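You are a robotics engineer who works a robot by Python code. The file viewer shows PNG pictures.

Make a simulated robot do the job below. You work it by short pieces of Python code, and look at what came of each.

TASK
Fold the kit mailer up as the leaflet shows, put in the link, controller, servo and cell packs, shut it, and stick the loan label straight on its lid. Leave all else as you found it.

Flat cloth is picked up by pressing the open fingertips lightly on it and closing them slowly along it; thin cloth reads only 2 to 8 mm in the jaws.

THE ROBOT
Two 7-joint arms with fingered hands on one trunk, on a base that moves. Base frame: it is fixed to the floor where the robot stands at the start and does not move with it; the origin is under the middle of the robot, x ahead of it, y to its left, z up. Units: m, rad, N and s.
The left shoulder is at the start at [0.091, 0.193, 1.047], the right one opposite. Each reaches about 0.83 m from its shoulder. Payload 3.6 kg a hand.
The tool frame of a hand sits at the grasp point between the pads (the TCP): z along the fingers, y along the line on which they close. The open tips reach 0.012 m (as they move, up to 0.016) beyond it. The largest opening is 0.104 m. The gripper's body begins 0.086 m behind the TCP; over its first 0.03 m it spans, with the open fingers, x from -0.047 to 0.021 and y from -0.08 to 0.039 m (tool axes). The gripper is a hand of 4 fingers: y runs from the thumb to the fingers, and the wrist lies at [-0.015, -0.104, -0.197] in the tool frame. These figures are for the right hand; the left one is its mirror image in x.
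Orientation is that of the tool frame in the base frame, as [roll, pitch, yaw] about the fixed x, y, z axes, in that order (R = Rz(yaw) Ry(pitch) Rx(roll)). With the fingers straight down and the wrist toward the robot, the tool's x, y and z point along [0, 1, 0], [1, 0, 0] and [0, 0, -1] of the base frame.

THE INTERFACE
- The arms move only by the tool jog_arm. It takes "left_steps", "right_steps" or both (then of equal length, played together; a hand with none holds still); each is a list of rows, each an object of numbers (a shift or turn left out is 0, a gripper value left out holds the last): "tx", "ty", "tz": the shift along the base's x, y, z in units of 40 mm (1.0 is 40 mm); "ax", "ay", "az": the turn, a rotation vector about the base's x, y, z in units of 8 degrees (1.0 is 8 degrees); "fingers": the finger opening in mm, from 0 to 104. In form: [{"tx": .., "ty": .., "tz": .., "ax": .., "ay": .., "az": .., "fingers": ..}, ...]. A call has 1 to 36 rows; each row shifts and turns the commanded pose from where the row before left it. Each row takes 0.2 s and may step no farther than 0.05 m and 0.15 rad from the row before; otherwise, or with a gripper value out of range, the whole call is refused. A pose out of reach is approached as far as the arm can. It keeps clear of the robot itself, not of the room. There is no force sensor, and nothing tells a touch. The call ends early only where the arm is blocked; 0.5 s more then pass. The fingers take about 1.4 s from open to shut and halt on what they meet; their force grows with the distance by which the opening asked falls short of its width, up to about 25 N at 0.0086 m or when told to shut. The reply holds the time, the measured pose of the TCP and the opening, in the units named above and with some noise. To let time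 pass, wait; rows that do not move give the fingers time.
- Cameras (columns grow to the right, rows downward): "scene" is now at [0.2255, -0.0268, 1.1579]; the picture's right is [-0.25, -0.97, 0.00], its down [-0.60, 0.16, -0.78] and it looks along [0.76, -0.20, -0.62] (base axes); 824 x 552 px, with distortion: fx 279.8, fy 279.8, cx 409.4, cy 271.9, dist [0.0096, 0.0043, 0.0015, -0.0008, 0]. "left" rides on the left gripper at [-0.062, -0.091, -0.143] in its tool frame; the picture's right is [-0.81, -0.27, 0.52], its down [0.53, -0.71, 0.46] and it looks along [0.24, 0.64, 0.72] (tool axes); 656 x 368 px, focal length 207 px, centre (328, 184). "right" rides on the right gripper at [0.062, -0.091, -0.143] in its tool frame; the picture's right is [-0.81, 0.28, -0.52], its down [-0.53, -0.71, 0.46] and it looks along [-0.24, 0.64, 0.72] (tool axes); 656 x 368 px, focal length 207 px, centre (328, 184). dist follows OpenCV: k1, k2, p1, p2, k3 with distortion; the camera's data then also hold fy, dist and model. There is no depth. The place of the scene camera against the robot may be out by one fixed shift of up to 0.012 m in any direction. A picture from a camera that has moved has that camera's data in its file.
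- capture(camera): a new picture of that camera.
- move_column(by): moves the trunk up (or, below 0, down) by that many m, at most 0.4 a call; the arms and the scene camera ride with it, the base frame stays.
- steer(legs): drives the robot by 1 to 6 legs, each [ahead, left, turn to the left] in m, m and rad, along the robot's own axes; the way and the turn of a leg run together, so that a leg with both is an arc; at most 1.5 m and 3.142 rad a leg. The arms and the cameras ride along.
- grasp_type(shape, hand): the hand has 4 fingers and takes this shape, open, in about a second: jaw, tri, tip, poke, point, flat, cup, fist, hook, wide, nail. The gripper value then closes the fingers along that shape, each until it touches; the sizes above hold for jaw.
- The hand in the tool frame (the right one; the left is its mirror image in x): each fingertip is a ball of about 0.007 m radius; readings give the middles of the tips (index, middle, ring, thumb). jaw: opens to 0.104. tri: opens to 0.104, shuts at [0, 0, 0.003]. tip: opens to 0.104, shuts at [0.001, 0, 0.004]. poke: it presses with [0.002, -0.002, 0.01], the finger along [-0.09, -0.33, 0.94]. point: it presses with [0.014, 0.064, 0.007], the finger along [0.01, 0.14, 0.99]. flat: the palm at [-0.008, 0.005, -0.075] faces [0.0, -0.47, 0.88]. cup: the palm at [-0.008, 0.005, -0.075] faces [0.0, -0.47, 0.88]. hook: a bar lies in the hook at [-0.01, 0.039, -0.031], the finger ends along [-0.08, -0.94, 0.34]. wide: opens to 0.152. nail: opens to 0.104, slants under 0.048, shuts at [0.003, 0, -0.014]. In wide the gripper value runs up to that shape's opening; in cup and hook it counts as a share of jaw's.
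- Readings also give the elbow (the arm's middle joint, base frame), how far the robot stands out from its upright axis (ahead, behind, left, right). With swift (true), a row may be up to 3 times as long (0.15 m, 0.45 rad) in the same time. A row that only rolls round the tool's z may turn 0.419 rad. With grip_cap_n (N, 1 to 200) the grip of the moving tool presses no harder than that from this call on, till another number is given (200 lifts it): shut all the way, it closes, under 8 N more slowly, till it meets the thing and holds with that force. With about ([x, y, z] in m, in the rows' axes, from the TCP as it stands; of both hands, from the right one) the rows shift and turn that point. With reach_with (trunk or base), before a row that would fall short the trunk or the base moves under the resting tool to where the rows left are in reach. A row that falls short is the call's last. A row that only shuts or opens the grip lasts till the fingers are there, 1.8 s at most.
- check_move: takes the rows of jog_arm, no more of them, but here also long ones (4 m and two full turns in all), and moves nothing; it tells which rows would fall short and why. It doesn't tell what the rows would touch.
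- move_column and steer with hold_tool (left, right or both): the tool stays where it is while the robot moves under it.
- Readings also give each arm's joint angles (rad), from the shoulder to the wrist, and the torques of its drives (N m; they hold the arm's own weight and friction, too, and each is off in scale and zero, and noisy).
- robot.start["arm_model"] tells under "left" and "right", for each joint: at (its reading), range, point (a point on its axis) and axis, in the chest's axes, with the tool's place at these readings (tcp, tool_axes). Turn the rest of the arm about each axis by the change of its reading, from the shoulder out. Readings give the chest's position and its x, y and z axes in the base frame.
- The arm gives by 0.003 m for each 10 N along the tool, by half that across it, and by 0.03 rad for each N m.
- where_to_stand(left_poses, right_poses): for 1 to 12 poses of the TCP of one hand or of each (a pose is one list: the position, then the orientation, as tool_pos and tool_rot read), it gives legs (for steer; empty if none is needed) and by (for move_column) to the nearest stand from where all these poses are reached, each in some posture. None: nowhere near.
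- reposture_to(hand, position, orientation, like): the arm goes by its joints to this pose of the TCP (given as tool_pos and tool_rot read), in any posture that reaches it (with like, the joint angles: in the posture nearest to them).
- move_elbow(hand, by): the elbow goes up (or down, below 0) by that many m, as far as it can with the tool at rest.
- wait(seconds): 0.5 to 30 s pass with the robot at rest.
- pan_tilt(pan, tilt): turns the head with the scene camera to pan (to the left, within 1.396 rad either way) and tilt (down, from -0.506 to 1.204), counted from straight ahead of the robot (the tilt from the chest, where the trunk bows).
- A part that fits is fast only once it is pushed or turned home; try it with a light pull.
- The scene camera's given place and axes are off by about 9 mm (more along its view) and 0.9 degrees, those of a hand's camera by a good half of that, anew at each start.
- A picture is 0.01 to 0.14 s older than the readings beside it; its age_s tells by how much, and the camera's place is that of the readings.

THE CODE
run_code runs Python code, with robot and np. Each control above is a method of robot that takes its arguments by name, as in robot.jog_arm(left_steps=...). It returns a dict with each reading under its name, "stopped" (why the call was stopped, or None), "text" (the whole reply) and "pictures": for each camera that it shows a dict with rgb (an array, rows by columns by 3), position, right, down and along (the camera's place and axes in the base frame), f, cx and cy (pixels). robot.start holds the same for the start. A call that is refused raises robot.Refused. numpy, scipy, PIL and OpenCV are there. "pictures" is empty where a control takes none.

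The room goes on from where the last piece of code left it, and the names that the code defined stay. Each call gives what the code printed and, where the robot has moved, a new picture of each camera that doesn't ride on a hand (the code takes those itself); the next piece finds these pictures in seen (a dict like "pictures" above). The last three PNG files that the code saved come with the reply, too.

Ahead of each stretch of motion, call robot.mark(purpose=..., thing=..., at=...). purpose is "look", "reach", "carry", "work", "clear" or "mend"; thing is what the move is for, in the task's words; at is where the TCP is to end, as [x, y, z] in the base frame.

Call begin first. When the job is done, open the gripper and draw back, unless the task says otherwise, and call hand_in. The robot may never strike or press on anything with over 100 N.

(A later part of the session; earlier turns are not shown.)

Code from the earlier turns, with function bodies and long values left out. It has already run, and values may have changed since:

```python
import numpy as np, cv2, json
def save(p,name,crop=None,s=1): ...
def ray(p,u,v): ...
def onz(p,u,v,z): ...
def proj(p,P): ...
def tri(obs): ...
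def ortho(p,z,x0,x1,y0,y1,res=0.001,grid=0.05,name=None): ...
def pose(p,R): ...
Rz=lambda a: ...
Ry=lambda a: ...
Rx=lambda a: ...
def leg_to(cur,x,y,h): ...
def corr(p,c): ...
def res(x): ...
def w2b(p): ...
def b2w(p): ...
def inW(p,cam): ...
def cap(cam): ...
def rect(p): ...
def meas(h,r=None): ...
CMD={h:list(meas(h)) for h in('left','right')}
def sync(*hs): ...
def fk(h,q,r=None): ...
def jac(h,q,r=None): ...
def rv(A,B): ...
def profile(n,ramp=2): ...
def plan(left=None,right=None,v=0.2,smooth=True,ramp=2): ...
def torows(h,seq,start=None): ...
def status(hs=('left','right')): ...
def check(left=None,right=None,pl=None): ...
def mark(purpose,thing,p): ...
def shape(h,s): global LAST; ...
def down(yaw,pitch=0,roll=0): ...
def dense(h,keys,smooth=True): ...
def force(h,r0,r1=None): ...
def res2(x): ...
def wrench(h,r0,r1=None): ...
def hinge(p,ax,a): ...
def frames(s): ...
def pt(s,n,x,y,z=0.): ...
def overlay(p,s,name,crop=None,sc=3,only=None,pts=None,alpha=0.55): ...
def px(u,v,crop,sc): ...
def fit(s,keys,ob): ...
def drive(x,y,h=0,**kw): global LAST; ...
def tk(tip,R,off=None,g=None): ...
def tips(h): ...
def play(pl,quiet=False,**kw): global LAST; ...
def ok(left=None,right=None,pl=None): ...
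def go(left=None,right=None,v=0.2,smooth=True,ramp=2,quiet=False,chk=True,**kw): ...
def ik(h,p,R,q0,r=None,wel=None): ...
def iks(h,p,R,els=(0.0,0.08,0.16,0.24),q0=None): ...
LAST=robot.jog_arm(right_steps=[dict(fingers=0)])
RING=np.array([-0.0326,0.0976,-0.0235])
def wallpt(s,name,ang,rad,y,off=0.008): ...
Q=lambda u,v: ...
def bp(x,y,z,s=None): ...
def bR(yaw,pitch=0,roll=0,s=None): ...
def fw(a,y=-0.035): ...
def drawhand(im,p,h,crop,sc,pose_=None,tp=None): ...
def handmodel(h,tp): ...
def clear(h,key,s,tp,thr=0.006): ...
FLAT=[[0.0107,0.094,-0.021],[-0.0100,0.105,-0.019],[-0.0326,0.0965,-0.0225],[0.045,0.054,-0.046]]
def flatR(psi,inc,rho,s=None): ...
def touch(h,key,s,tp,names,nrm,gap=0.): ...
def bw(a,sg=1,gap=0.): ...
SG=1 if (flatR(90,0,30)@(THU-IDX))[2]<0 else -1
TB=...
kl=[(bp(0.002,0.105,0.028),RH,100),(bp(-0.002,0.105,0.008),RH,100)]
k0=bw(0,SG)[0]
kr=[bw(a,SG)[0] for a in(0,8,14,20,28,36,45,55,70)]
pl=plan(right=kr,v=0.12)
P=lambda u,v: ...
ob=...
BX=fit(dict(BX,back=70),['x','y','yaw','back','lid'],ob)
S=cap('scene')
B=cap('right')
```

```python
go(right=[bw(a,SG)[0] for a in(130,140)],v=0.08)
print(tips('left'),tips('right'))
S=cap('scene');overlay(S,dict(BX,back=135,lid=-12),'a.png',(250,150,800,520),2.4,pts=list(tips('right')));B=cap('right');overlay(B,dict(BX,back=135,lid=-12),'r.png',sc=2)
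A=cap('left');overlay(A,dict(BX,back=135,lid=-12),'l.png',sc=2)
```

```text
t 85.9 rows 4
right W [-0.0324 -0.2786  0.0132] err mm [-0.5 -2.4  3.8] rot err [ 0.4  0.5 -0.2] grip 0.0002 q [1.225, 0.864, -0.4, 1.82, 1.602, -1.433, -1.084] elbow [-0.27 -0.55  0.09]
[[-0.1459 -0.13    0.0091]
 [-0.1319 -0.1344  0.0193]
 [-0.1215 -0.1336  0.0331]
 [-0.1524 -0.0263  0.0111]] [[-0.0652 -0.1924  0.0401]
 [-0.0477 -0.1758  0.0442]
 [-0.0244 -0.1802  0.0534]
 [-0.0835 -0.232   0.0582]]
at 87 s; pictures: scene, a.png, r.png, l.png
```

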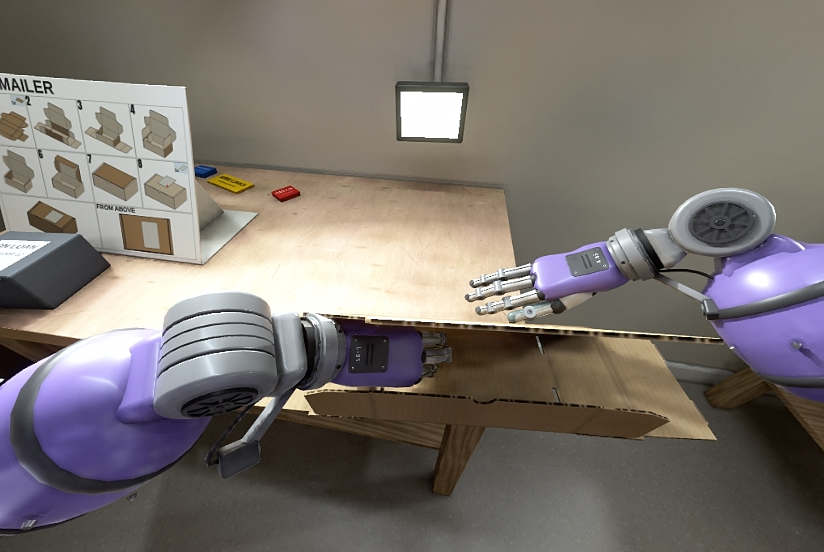

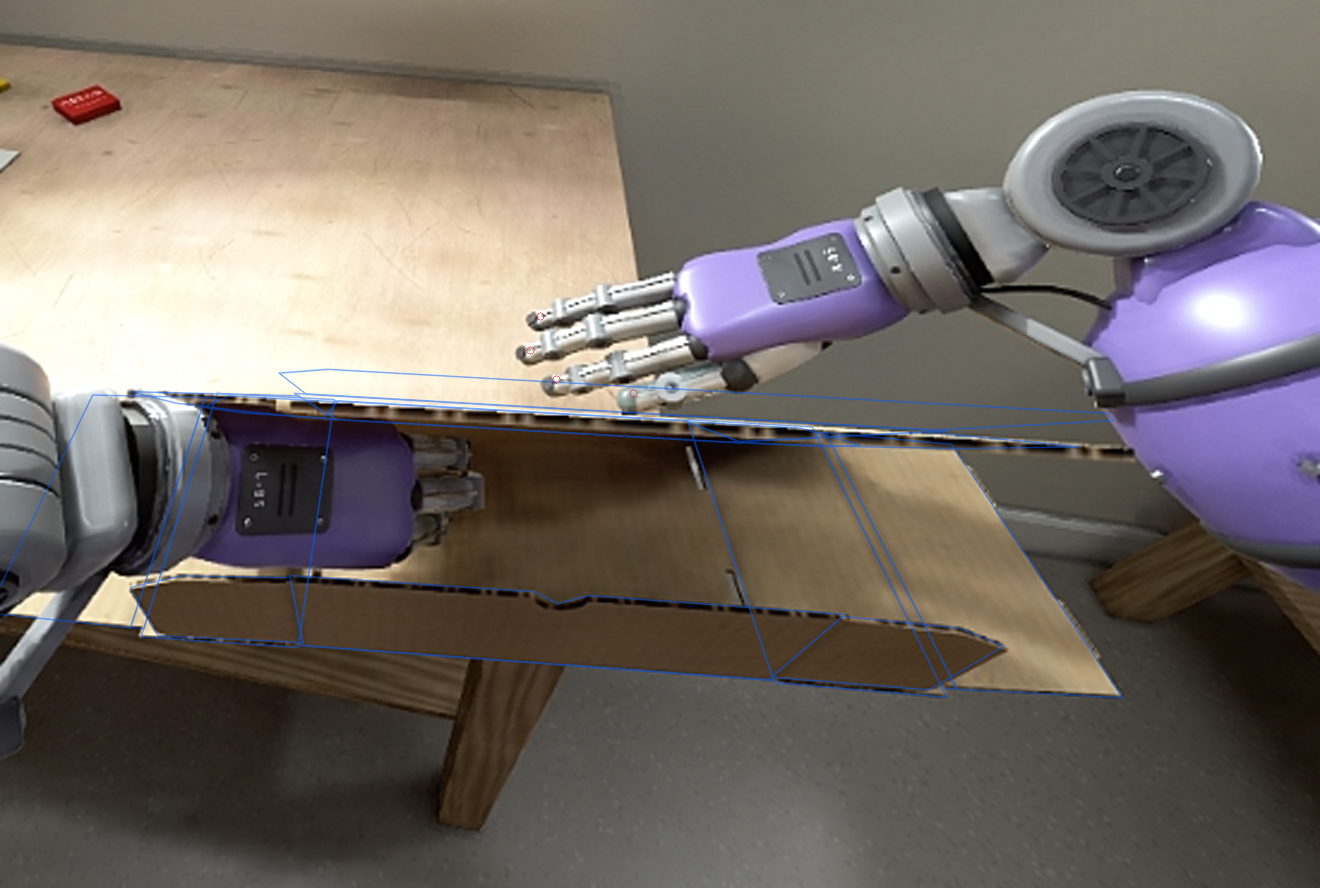

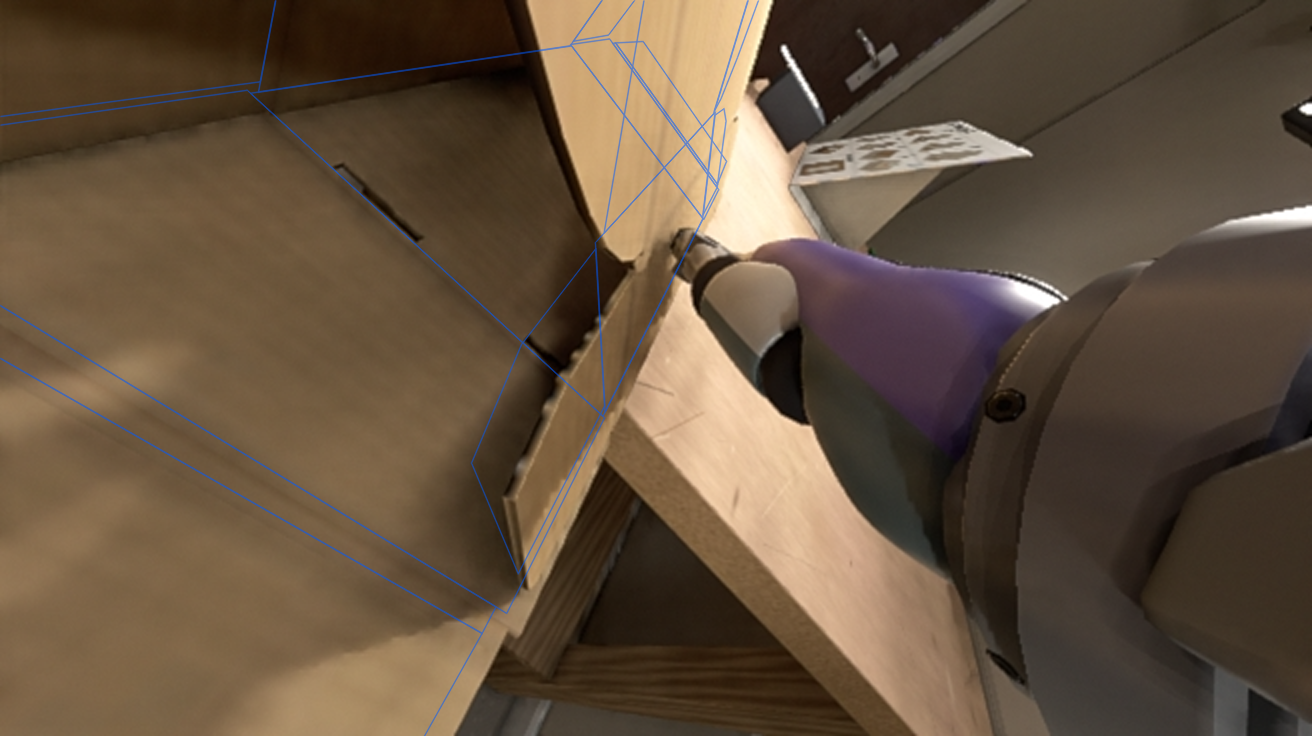

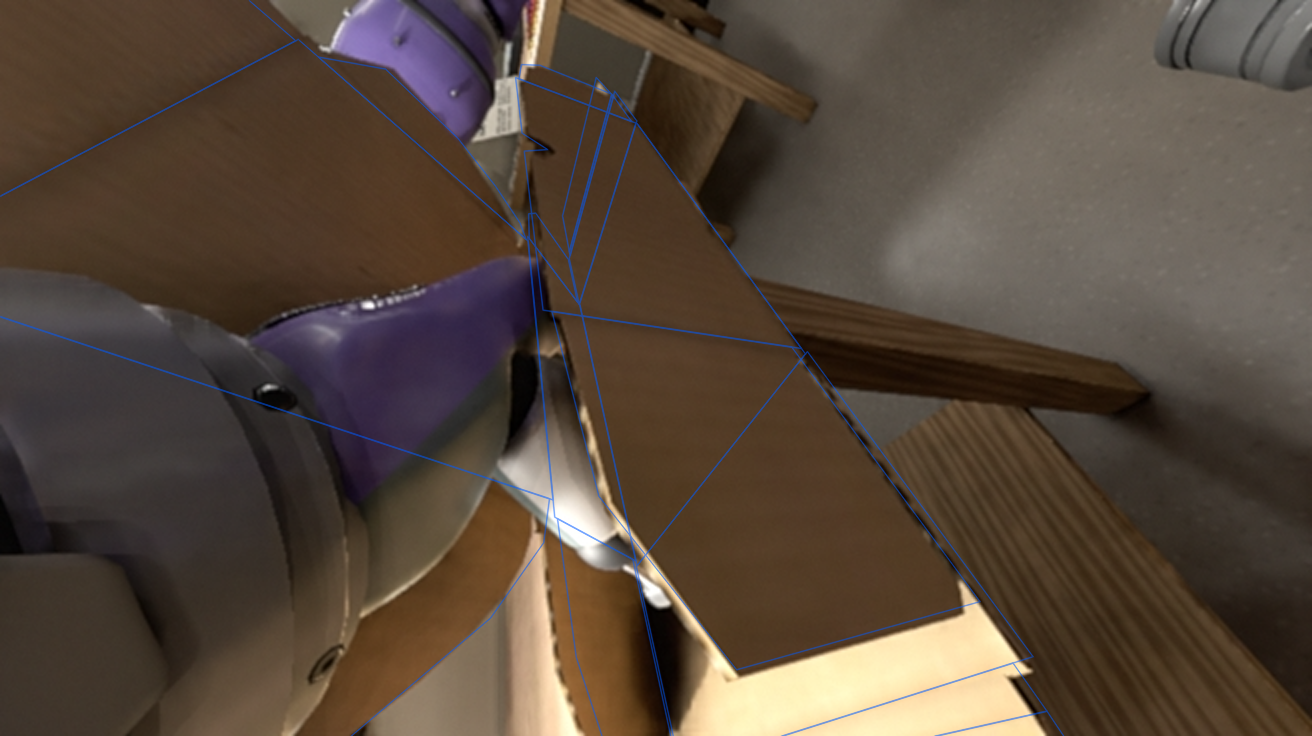

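```python
go(right=[bw(a,SG)[0] for a in(146,151)],v=0.08)
print(tips('right'))
S=cap('scene');overlay(S,dict(BX,back=135,lid=-8),'b.png',(250,150,800,520),2.4);B=cap('right');overlay(B,dict(BX,back=135,lid=-8),'r.png',sc=2)
go(right=[bw(a,SG)[0] for a in(136,120,100,82,72)],v=0.13)
S=cap('scene');overlay(S,dict(BX,back=90),'a.png',(250,20,800,480),2.4)
```

```text
t 90.0 rows 1
right W [-0.0397 -0.2786  0.0072] err mm [ 0.2 -0.8  5.3] rot err [ 0.6  0.7 -0.5] grip 0.0002 q [1.204, 0.878, -0.4, 1.848, 1.593, -1.424, -1.066] elbow [-0.27 -0.55  0.09]
[[-0.0723 -0.1901  0.0313]
 [-0.0543 -0.1752  0.0366]
 [-0.031  -0.1796  0.0457]
 [-0.0899 -0.2318  0.0514]]
t 94.2 rows 8
right W [ 0.0358 -0.2597  0.0058] err mm [-1.5 -1.2  0.6] rot err [-0.1 -0.1 -0.2] grip 0.0002 q [1.244, 0.675, -0.29, 1.381, 1.817, -1.401, -1.489] elbow [-0.25 -0.5   0.07]
at 94 s; pictures: scene, b.png, r.png, a.png
```

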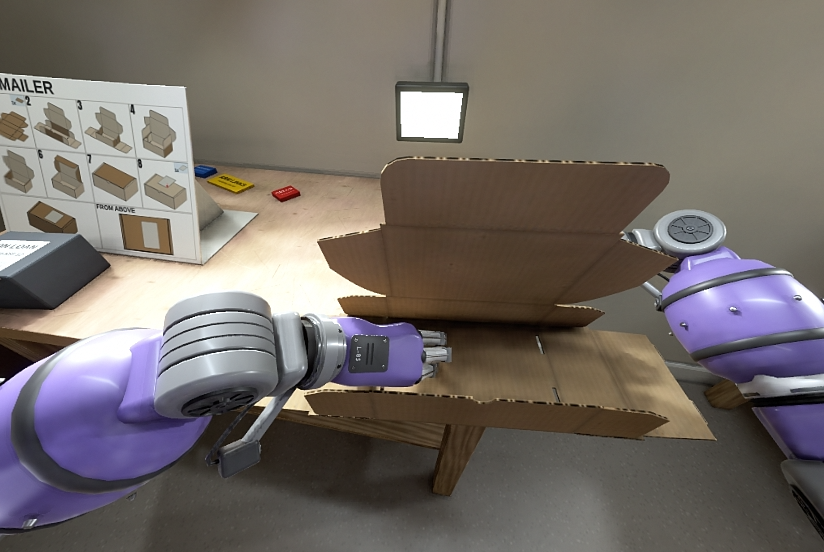

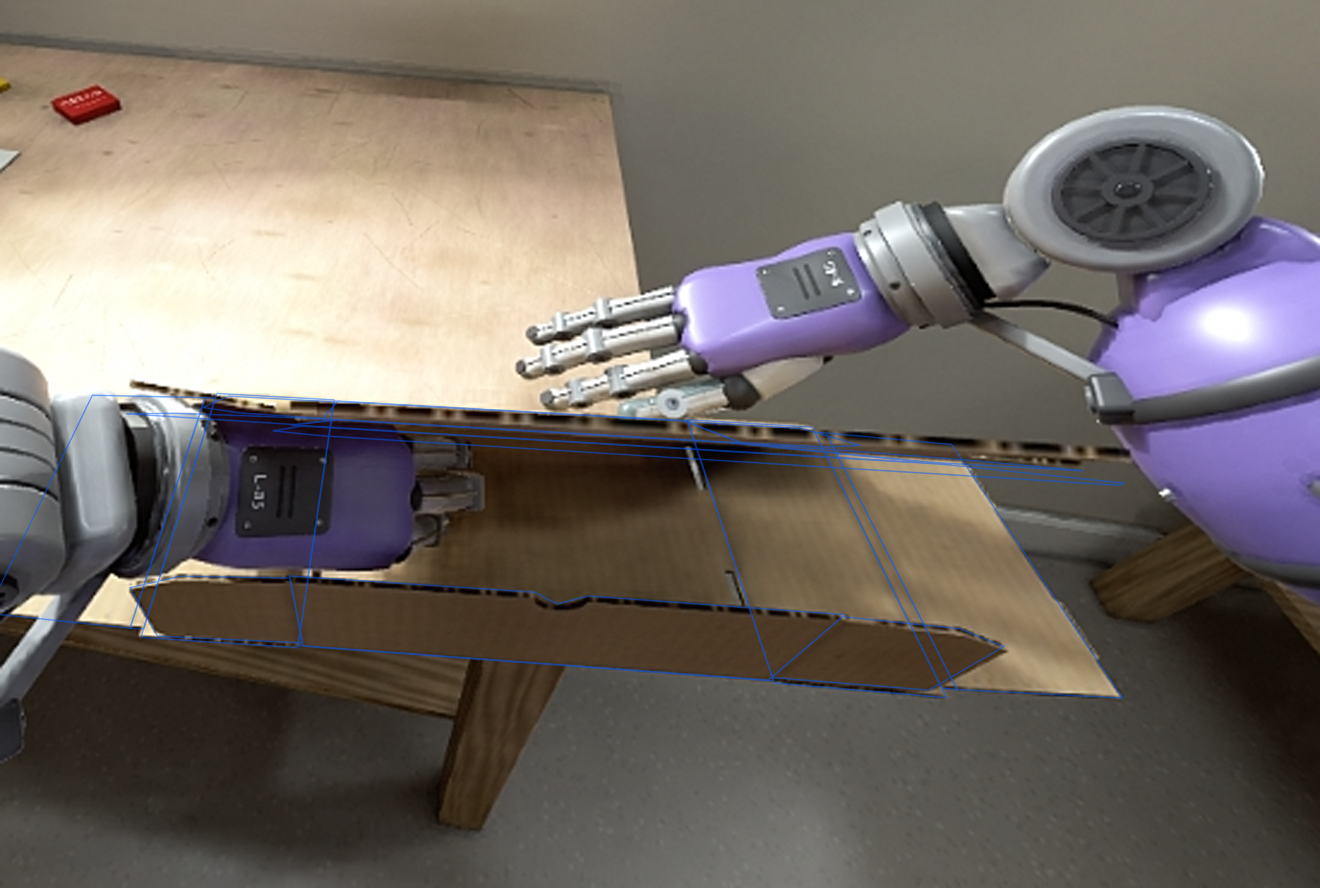

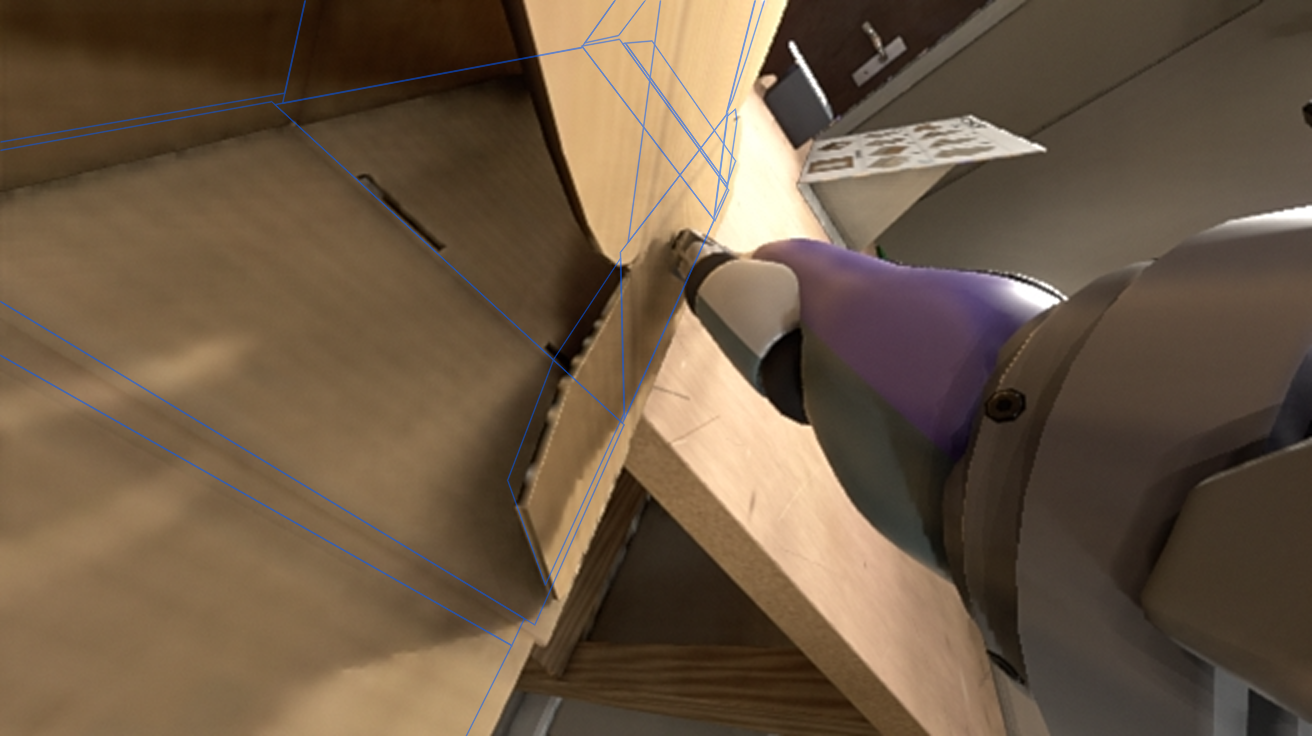

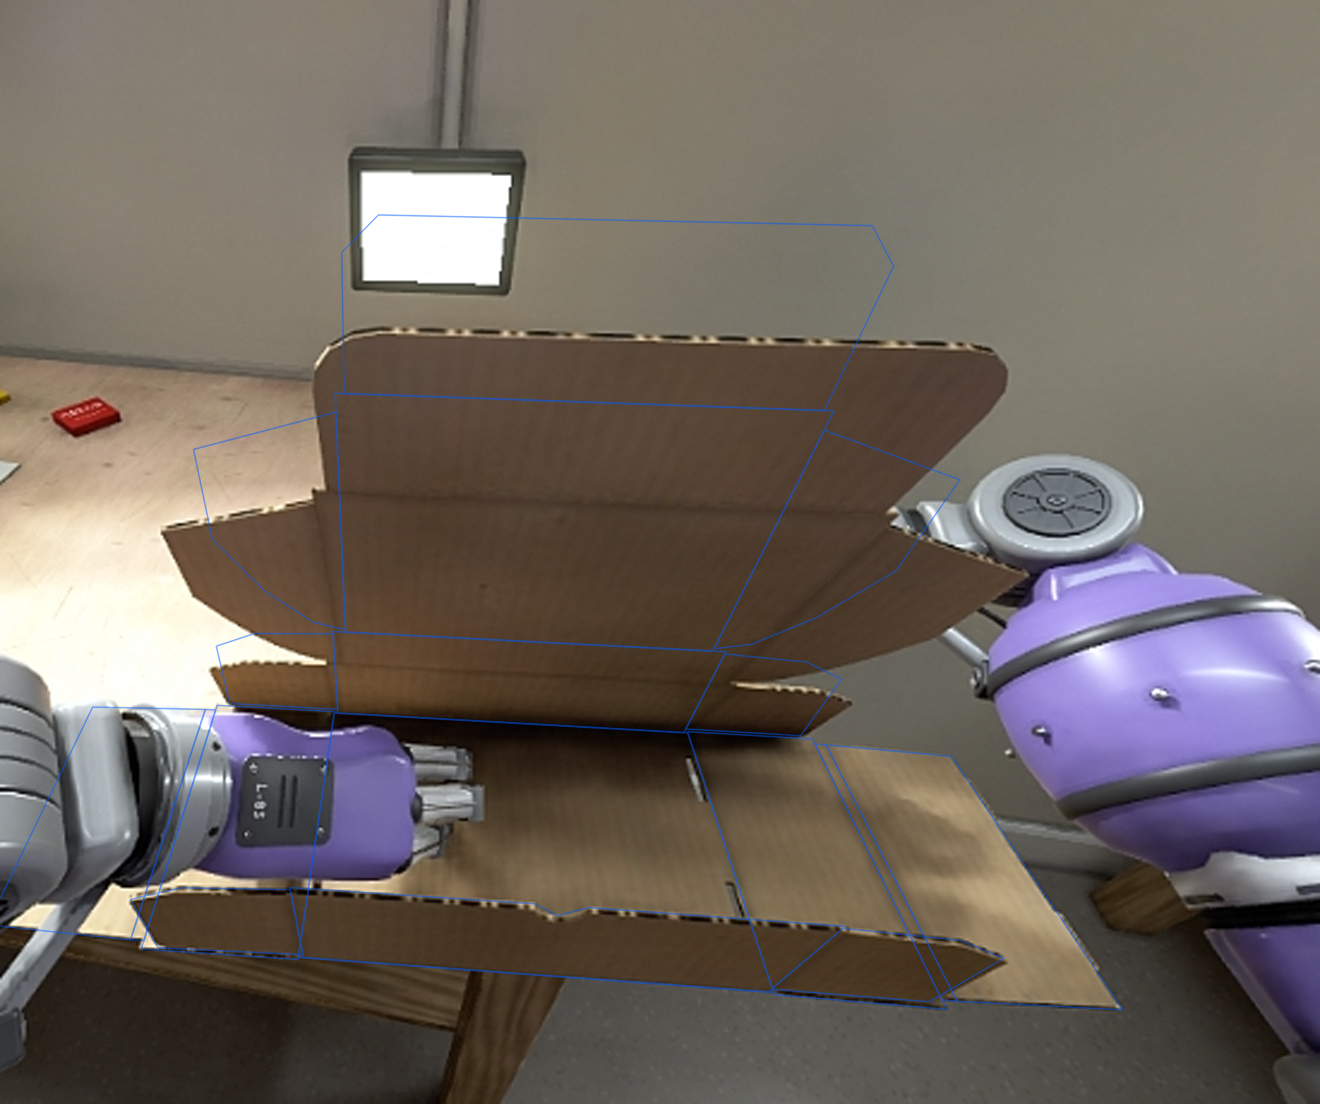

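```python
P=lambda u,v:np.array(px(u,v,(250,20),2.4))
ob=[(S,'ebL',0.137,0.1875,P(209,668)),(S,'ebR',0.137,-0.1875,P(852,702)),(S,'lid',0.305,0.107,P(313,490)),(S,'lid',0.305,-0.107,P(893,511)),(S,'duL',0.274,0.176,P(162,528)),(S,'duR',0.274,-0.176,P(1028,573)),(S,'back',0.155,0.1145,P(326,663)),(S,'back',0.155,-0.1145,P(735,684))]
BX=fit(dict(BX,back=105),['back','lid'],ob)
S=cap('scene');overlay(S,BX,'a.png',(250,20,800,480),2.4);B=cap('right');overlay(B,BX,'r.png',sc=2)
```

```text
fit {'back': 106.2902, 'lid': -0.426} res [0.2, 0.4, -0.0, 0.7, 1.5, -0.4, 1.0, 1.0, -0.0, 1.1, -1.1, -1.4, 0.9, -0.4, 0.3, -0.1]
at 97 s; pictures: a.png, r.png
```

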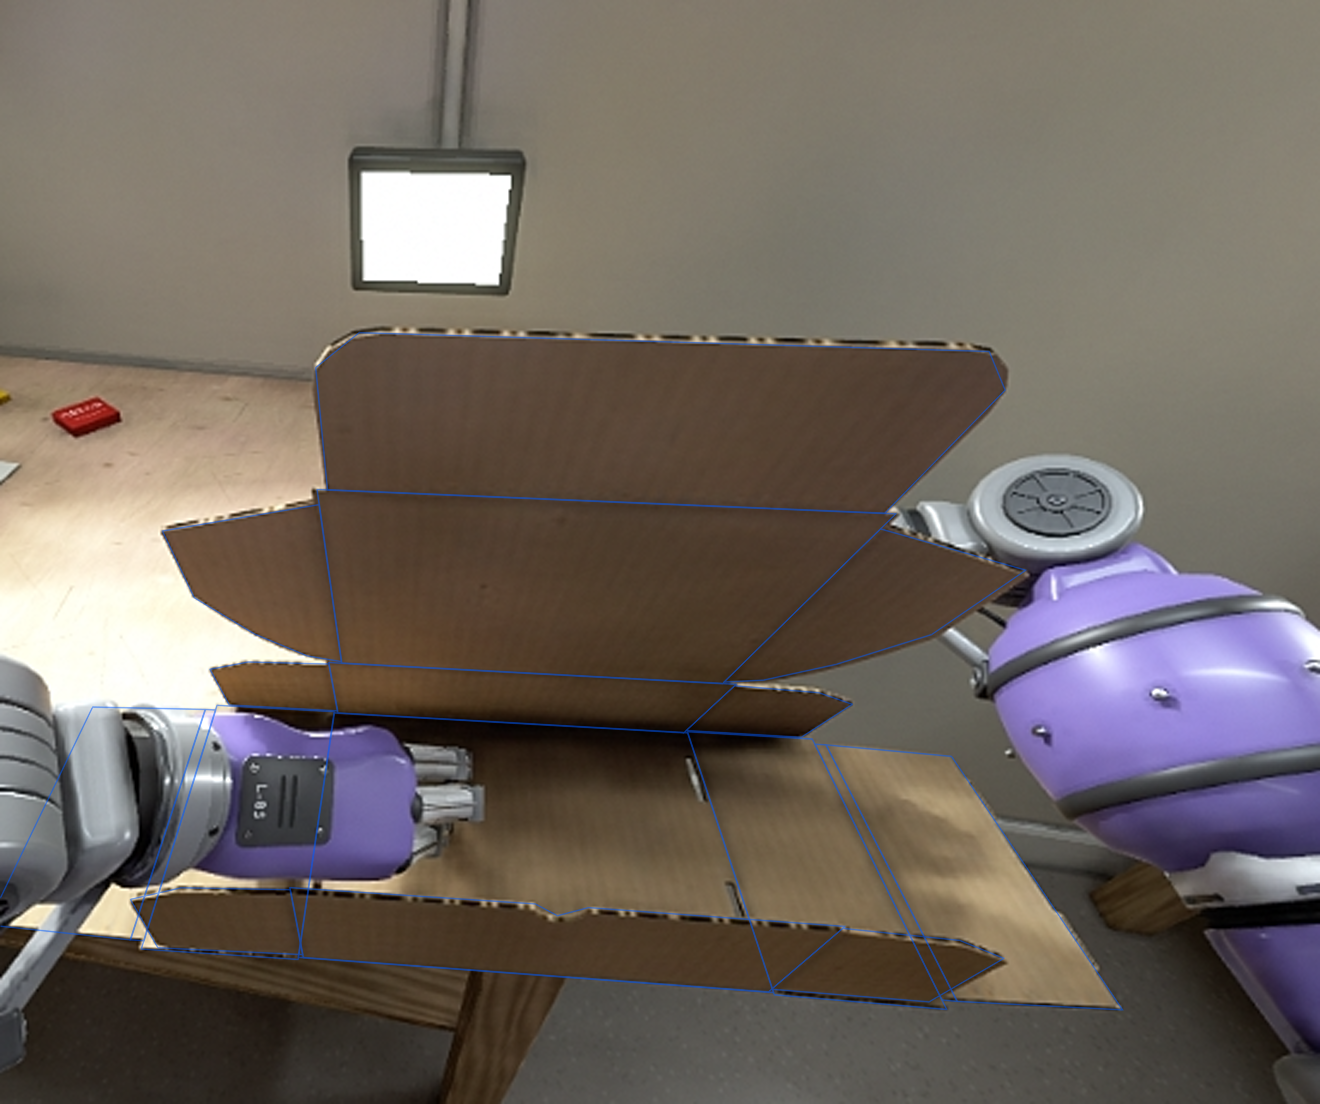

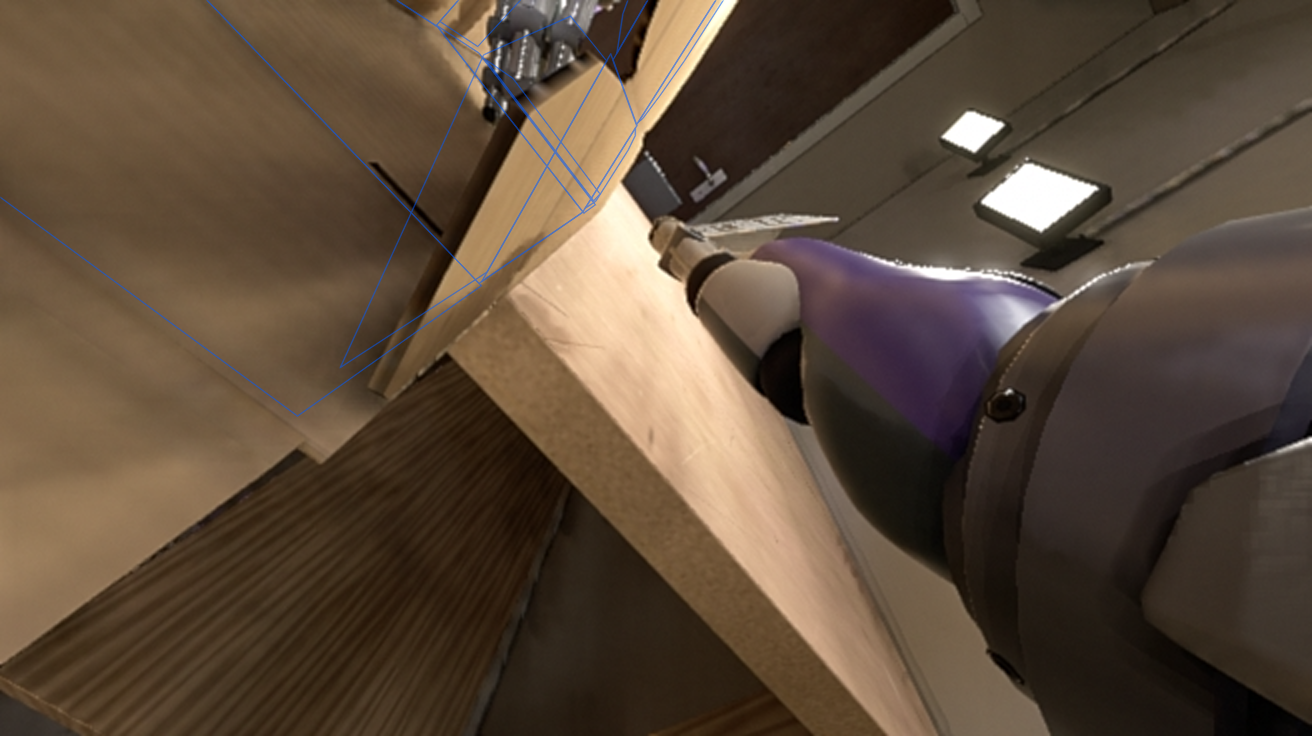

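```python
def bi(a,y=-0.06): return tk(wallpt(BX,'back',a,0.062,y,off=-0.0095),flatR(78,6,0),RING)
kr=[tk(bp(0.15,-0.17,0.065),flatR(86,0,-10),FLAT[1]),tk(bp(0.11,-0.225,0.06),flatR(80,4,-4),FLAT[1]),tk(bp(0.03,-0.225,0.06),flatR(78,6,0),FLAT[1]),tk(bp(0.012,-0.16,0.06),flatR(78,6,0),FLAT[1]),bi(114,-0.075)]
push=[bi(a) for a in(100,85,70,58,50)]
pl=plan(right=kr,v=0.2)
for k in pl['right']: 
    c=clear('right',k,BX,FLAT)
    if c: print(c)
print(clear('right',push[-1],dict(BX,back=50),FLAT,0.01))
mark('mend','back wall',push[-1][0])
go(right=kr+push+[bi(70),bi(88),bi(104,-0.07)],v=0.17)
S=cap('scene');overlay(S,dict(BX,back=90),'a.png',(250,20,800,480),2.4)
```

```text
['back:R0 -0']
t 102.0 rows 21
right W [-0.1223 -0.3188  0.0025] err mm [-1.6 -0.7  2. ] rot err [ 0.2 -0.2  0.1] grip 0.0002 q [0.525, 1.121, 0.052, 2.028, 1.998, -1.103, -1.052] elbow [-0.38 -0.62  0.11]
at 102 s; pictures: scene, a.png
```

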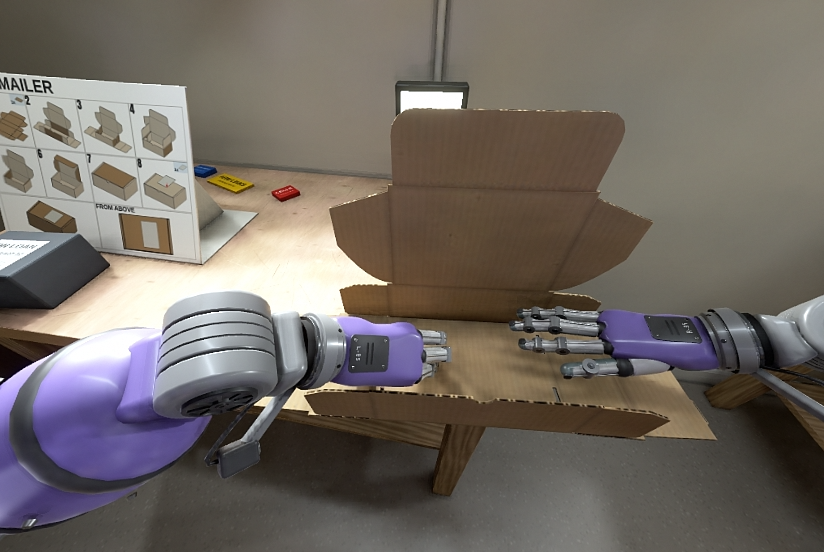

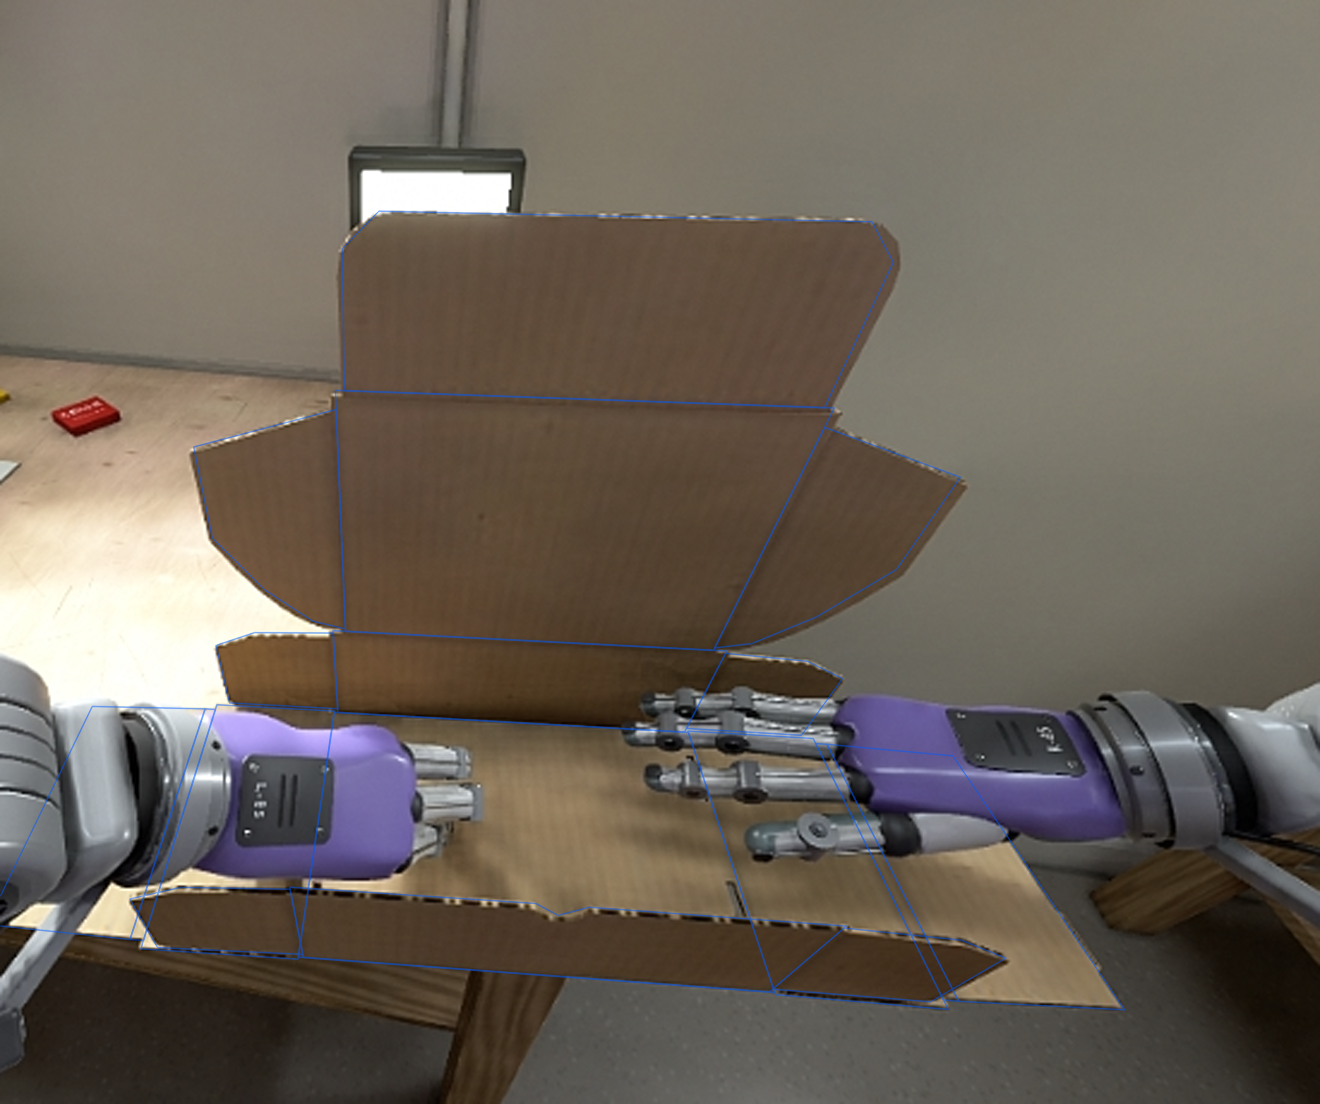

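```python
BX.update(back=90.4,lid=0,x=-0.1405,y=-0.1768,yaw=6.1)
def earkey(h,name,phi,fing,rad,psi,inc=8,z=0.042,tp=None,rho=0):
    tp=tp or FLAT;k=1 if name[-1]=='L' else -1;sg=-1 if name[1]=='f' else 1
    s=dict(BX,**{name:phi});F=frames(s)[name]
    T=(F@[sg*(0.077+z),k*(0.1145+rad),-0.009,1])[:3]
    key=tk(T,flatR(psi,inc,rho),tp[fing])
    return touch(h,key,s,tp,[name],F[:3,2])
EB=[(0,0,0.052,88),(25,0,0.054,88),(50,0,0.060,88),(70,1,0.048,86),(90,1,0.060,84),(108,2,0.050,82),(122,2,0.056,80),(135,2,0.058,80)]
kb=[]
for phi,f_,rad,psi in EB:
    k,w=earkey('right','ebR',phi,f_,rad,psi);kb.append(k);print(phi,w,clear('right',k,dict(BX,ebR=phi),FLAT))
EF=[(0,2,0.052,84),(25,2,0.054,84),(50,2,0.060,86),(70,1,0.048,90),(90,1,0.060,94),(108,0,0.050,98),(122,0,0.056,100),(135,0,0.058,100)]
kf=[];q=np.array(LAST['right_joint angles'])
for phi,f_,rad,psi in EF:
    k,w=earkey('right','efR',phi,f_,rad,psi);kf.append(k);q,ep,er,pts=ik('right',k[0],k[1],q);print(phi,w,clear('right',k,dict(BX,efR=phi,ebR=90),FLAT),clear('right',k,dict(BX,efR=phi,ebR=130),FLAT),q.round(2),round(ep,3))
```

```text
0 ebR:I1 at 0.122,-0.178 ['ebR:I1 0']
25 ebR:I0 at 0.119,-0.168 ['ebR:I0 0']
50 ebR:I0 at 0.119,-0.174 ['ebR:I0 0']
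70 ebR:M0 at 0.119,-0.162 ['ebR:M0 0']
90 ebR:M0 at 0.119,-0.174 ['ebR:M0 0']
108 ebR:M0 at 0.119,-0.188 ['ebR:M0 0']
122 ebR:R0 at 0.119,-0.171 ['ebR:R0 0']
135 ebR:R0 at 0.119,-0.173 ['ebR:R0 0']
0 efR:R0 at -0.119,-0.166 ['efR:R0 0'] ['efR:R0 0'] [-0.02  0.8   0.8   2.08  2.03 -1.65 -1.3 ] 0.0
25 efR:R0 at -0.119,-0.168 ['efR:R0 0'] ['efR:R0 0'] [ 0.05  0.86  0.72  2.02  2.03 -1.61 -1.29] 0.0
50 efR:R0 at -0.119,-0.174 ['efR:R0 0'] ['efR:R0 0'] [ 0.17  0.94  0.58  1.95  2.04 -1.58 -1.3 ] 0.0
70 efR:M0 at -0.119,-0.162 ['efR:M0 0'] ['efR:M0 0'] [ 0.37  1.02  0.37  1.85  2.05 -1.58 -1.33] 0.0
90 efR:M0 at -0.119,-0.175 ['efR:M0 0'] ['efR:M0 0'] [ 0.6   1.01  0.16  1.78  2.03 -1.62 -1.33] 0.0
108 efR:M0 at -0.121,-0.187 ['efR:M0 0', 'ebR:R1 -6'] ['efR:M0 0'] [ 0.79  0.96  0.01  1.73  1.99 -1.67 -1.31] 0.0
122 efR:I0 at -0.119,-0.171 ['efR:I0 -0', 'ebR:M3 -7'] ['efR:I0 -0', 'ebR:R0 5'] [ 0.85  0.92 -0.05  1.76  1.96 -1.67 -1.28] 0.0
135 efR:I0 at -0.119,-0.173 ['efR:I0 -0', 'ebR:R4 -6'] ['efR:I0 -0', 'ebR:R0 -0'] [ 0.84  0.91 -0.06  1.8   1.95 -1.64 -1.25] 0.0
at 102 s; pictures: none, as the robot has not moved
```

```python
Rf=flatR(86,8,0)
pre=[tk(bp(0.035,-0.17,0.052),flatR(80,7,0),FLAT[1]),tk(bp(0.06,-0.212,0.046),Rf,FLAT[1]),tk(bp(0.105,-0.208,0.043),Rf,FLAT[1]),tk(bp(0.118,-0.185,0.043),Rf,FLAT[1])]
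post=[tk(bp(0.008,-0.13,0.044),flatR(82,8,0),FLAT[1]),tk(bp(-0.02,-0.20,0.044),flatR(83,8,0),FLAT[1])]
for k in plan(right=pre+kb[:1],v=0.1)['right']: 
    c=clear('right',k,BX,FLAT)
    if c: print(c)
mark('work','right back ear',kb[-1][0])
pl=plan(right=pre+kb,v=0.17);assert ok(pl=pl);play(pl)
S=cap('scene');overlay(S,dict(BX,ebR=135),'b.png',(380,200,760,480),3.4)
go(right=post,v=0.17)
S=cap('scene');overlay(S,dict(BX,ebR=90),'a.png',(380,200,760,480),3.4)
```

```text
['ebR:I1 4']
['ebR:I1 -0']
t 106.0 rows 16
right W [-0.1432 -0.336  -0.0099] err mm [-2.2 -2.3  1.6] rot err [ 0.2 -0.4  0.2] grip 0.0959 q [0.365, 1.173, 0.145, 2.049, 2.042, -1.098, -1.138] elbow [-0.4  -0.63  0.13]
t 108.5 rows 7
right W [-0.1526 -0.4684 -0.0081] err mm [-2.1  1.3  1.7] rot err [ 0.3 -0.4  0. ] grip 0.0959 q [0.143, 1.117, 0.534, 1.73, 2.166, -1.515, -1.449] elbow [-0.43 -0.64  0.13]
at 109 s; pictures: scene, b.png, a.png
```

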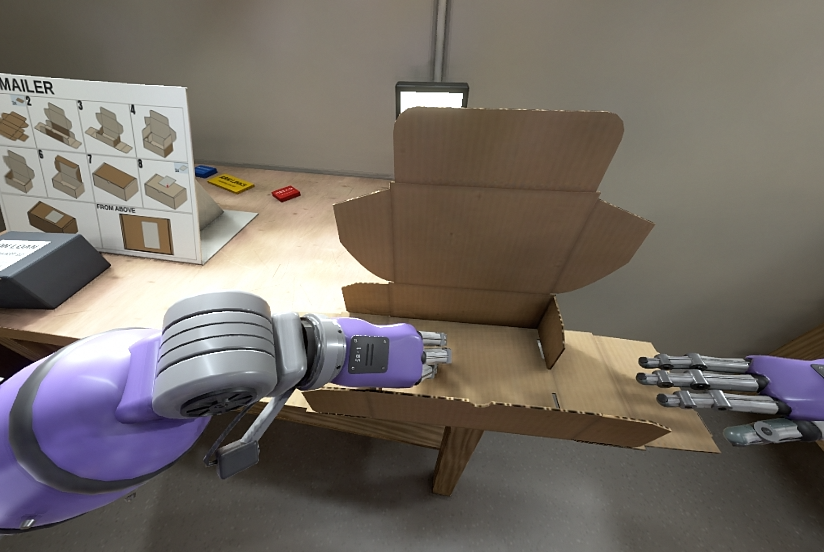

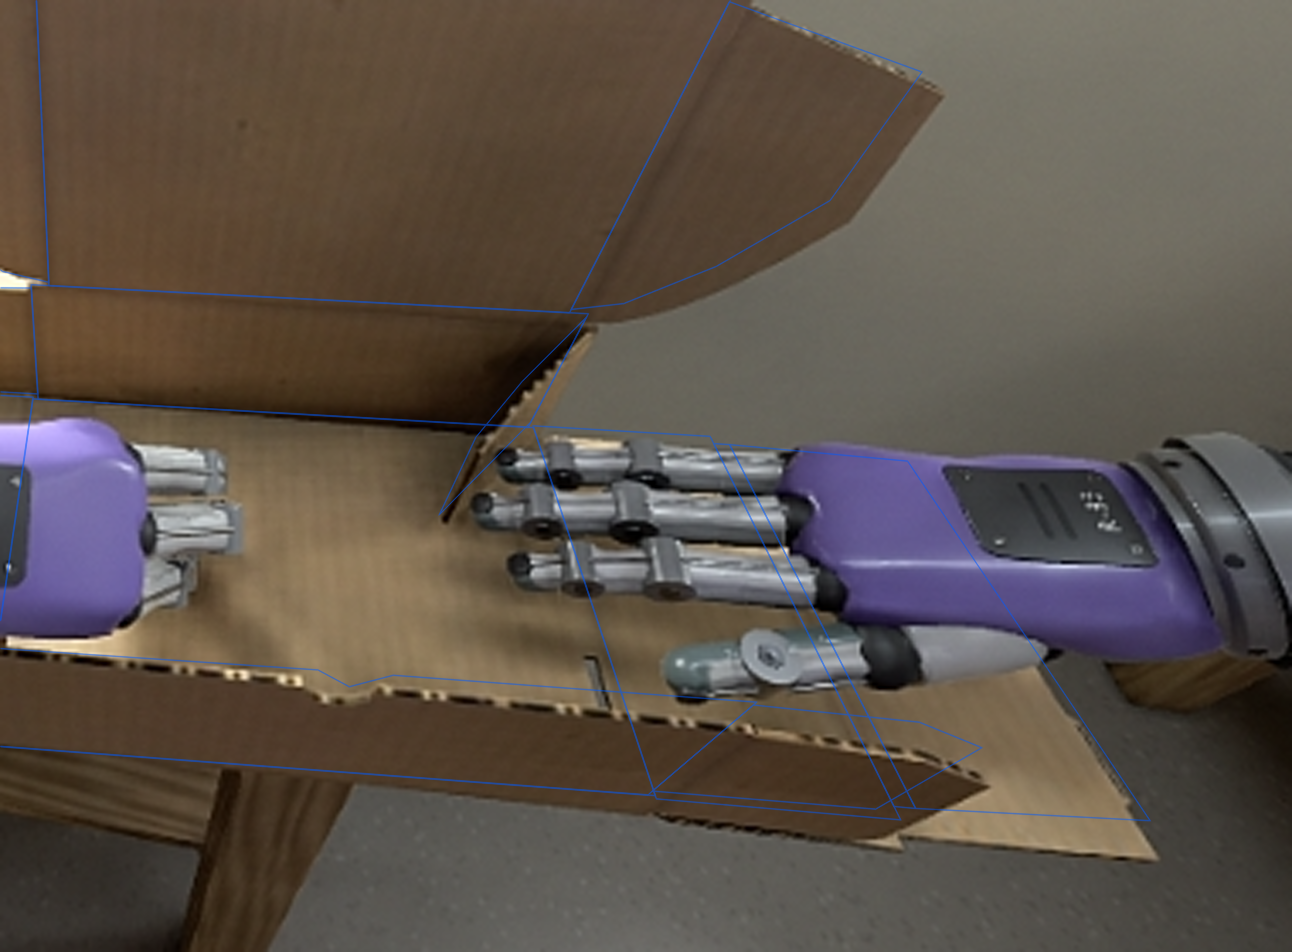

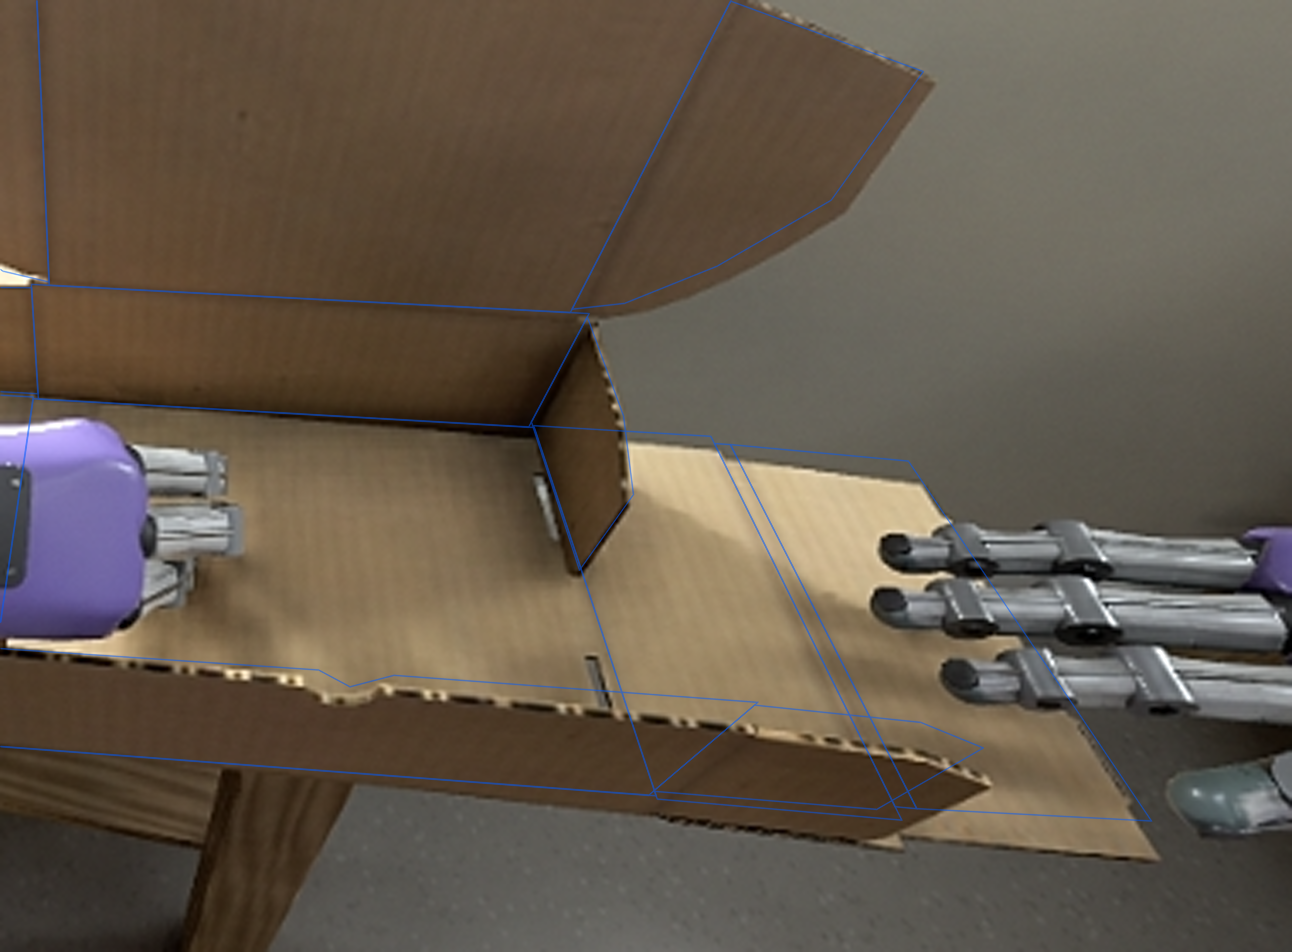

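```python
P=lambda u,v:np.array(px(u,v,(380,200),3.4))
ob=[(S,'base',-0.071,-0.280,P(1159,859)),(S,'base',0.071,-0.280,P(922,483)),(S,'base',-0.078,-0.197,P(902,850)),(S,'efR',-0.137,-0.1875,P(990,786)),(S,'front',-0.146,0,P(340,702)),(S,'ebR',0.137,-0.1875,P(628,503)),(S,'ebR',0.081,-0.1875,P(577,574)),(S,'duR',0.274,-0.176,P(935,82)),(S,'back',0.155,0.1145,P(38,281)),(S,'back',0.155,-0.1145,P(592,320))]
BX=fit(dict(BX,ebR=90),['x','y','yaw','back','ebR'],ob)
kf=[earkey('right','efR',*e)[0] for e in EF]
Rf=flatR(82,8,0)
pre=[tk(bp(-0.07,-0.214,0.043),Rf,FLAT[1]),tk(bp(-0.112,-0.205,0.043),Rf,FLAT[1]),tk(bp(-0.118,-0.18,0.043),Rf,FLAT[1])]
post=[tk(bp(-0.008,-0.13,0.044),flatR(94,8,0),FLAT[1]),tk(bp(-0.005,-0.20,0.044),flatR(88,8,0),FLAT[1])]
pl=plan(right=pre+kf[:1],left=[(CMD['left'][0]+[0.002,0,0.002],Rz(BX['yaw'])@Ry(-15)@down(-90,-1)),(bp(-0.002,0.105,0.005),bR(-90,-1))],v=0.17)
for k in pl['right']: 
    c=clear('right',k,BX,FLAT)
    if c: print(c)
mark('work','right front ear',kf[-1][0])
assert ok(pl=pl);play(pl)
go(right=kf[1:]+post,v=0.15)
S=cap('scene');overlay(S,dict(BX,efR=90),'a.png',(380,200,760,480),3.4)
print(tips('left'))
```

```text
fit {'x': -0.1442, 'y': -0.1755, 'yaw': 4.4745, 'back': 89.1721, 'ebR': 91.8888} res [2.1, 0.2, 0.4, -0.0, 0.7, -0.0, -0.6, -2.0, -0.6, -1.3, 0.2, 0.4, -0.5, 2.5, -0.7, -1.0, -1.6, 0.2, 0.5, 0.7]
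['efR:R0 6']
['efR:R0 0']
t 111.6 rows 8
left W [-0.1517 -0.0723  0.0123] err mm [ 2.7 -1.3  7.3] rot err [-1.8 -0.9  0.4] grip 0.09 q [1.457, 0.592, -0.799, 2.021, 1.452, -1.484, -0.515] elbow [-0.33  0.22  0.08]
right W [-0.2531 -0.4323 -0.0102] err mm [-1.3 -2.   0.9] rot err [-0.  -0.3  0. ] grip 0.0959 q [-0.145, 0.801, 0.846, 2.135, 2.058, -1.569, -1.316] elbow [-0.53 -0.61  0.09]
t 114.9 rows 13
right W [-0.1413 -0.467  -0.0067] err mm [-1.7  0.8  3.1] rot err [ 0.  -0.3 -0.1] grip 0.0001 q [0.232, 1.19, 0.405, 1.669, 2.213, -1.518, -1.506] elbow [-0.41 -0.64  0.14]
[[-0.1542 -0.1218  0.0081]
 [-0.1372 -0.1278  0.0094]
 [-0.1204 -0.1275  0.0137]
 [-0.1589 -0.0193  0.009 ]]
at 115 s; pictures: scene, a.png
```

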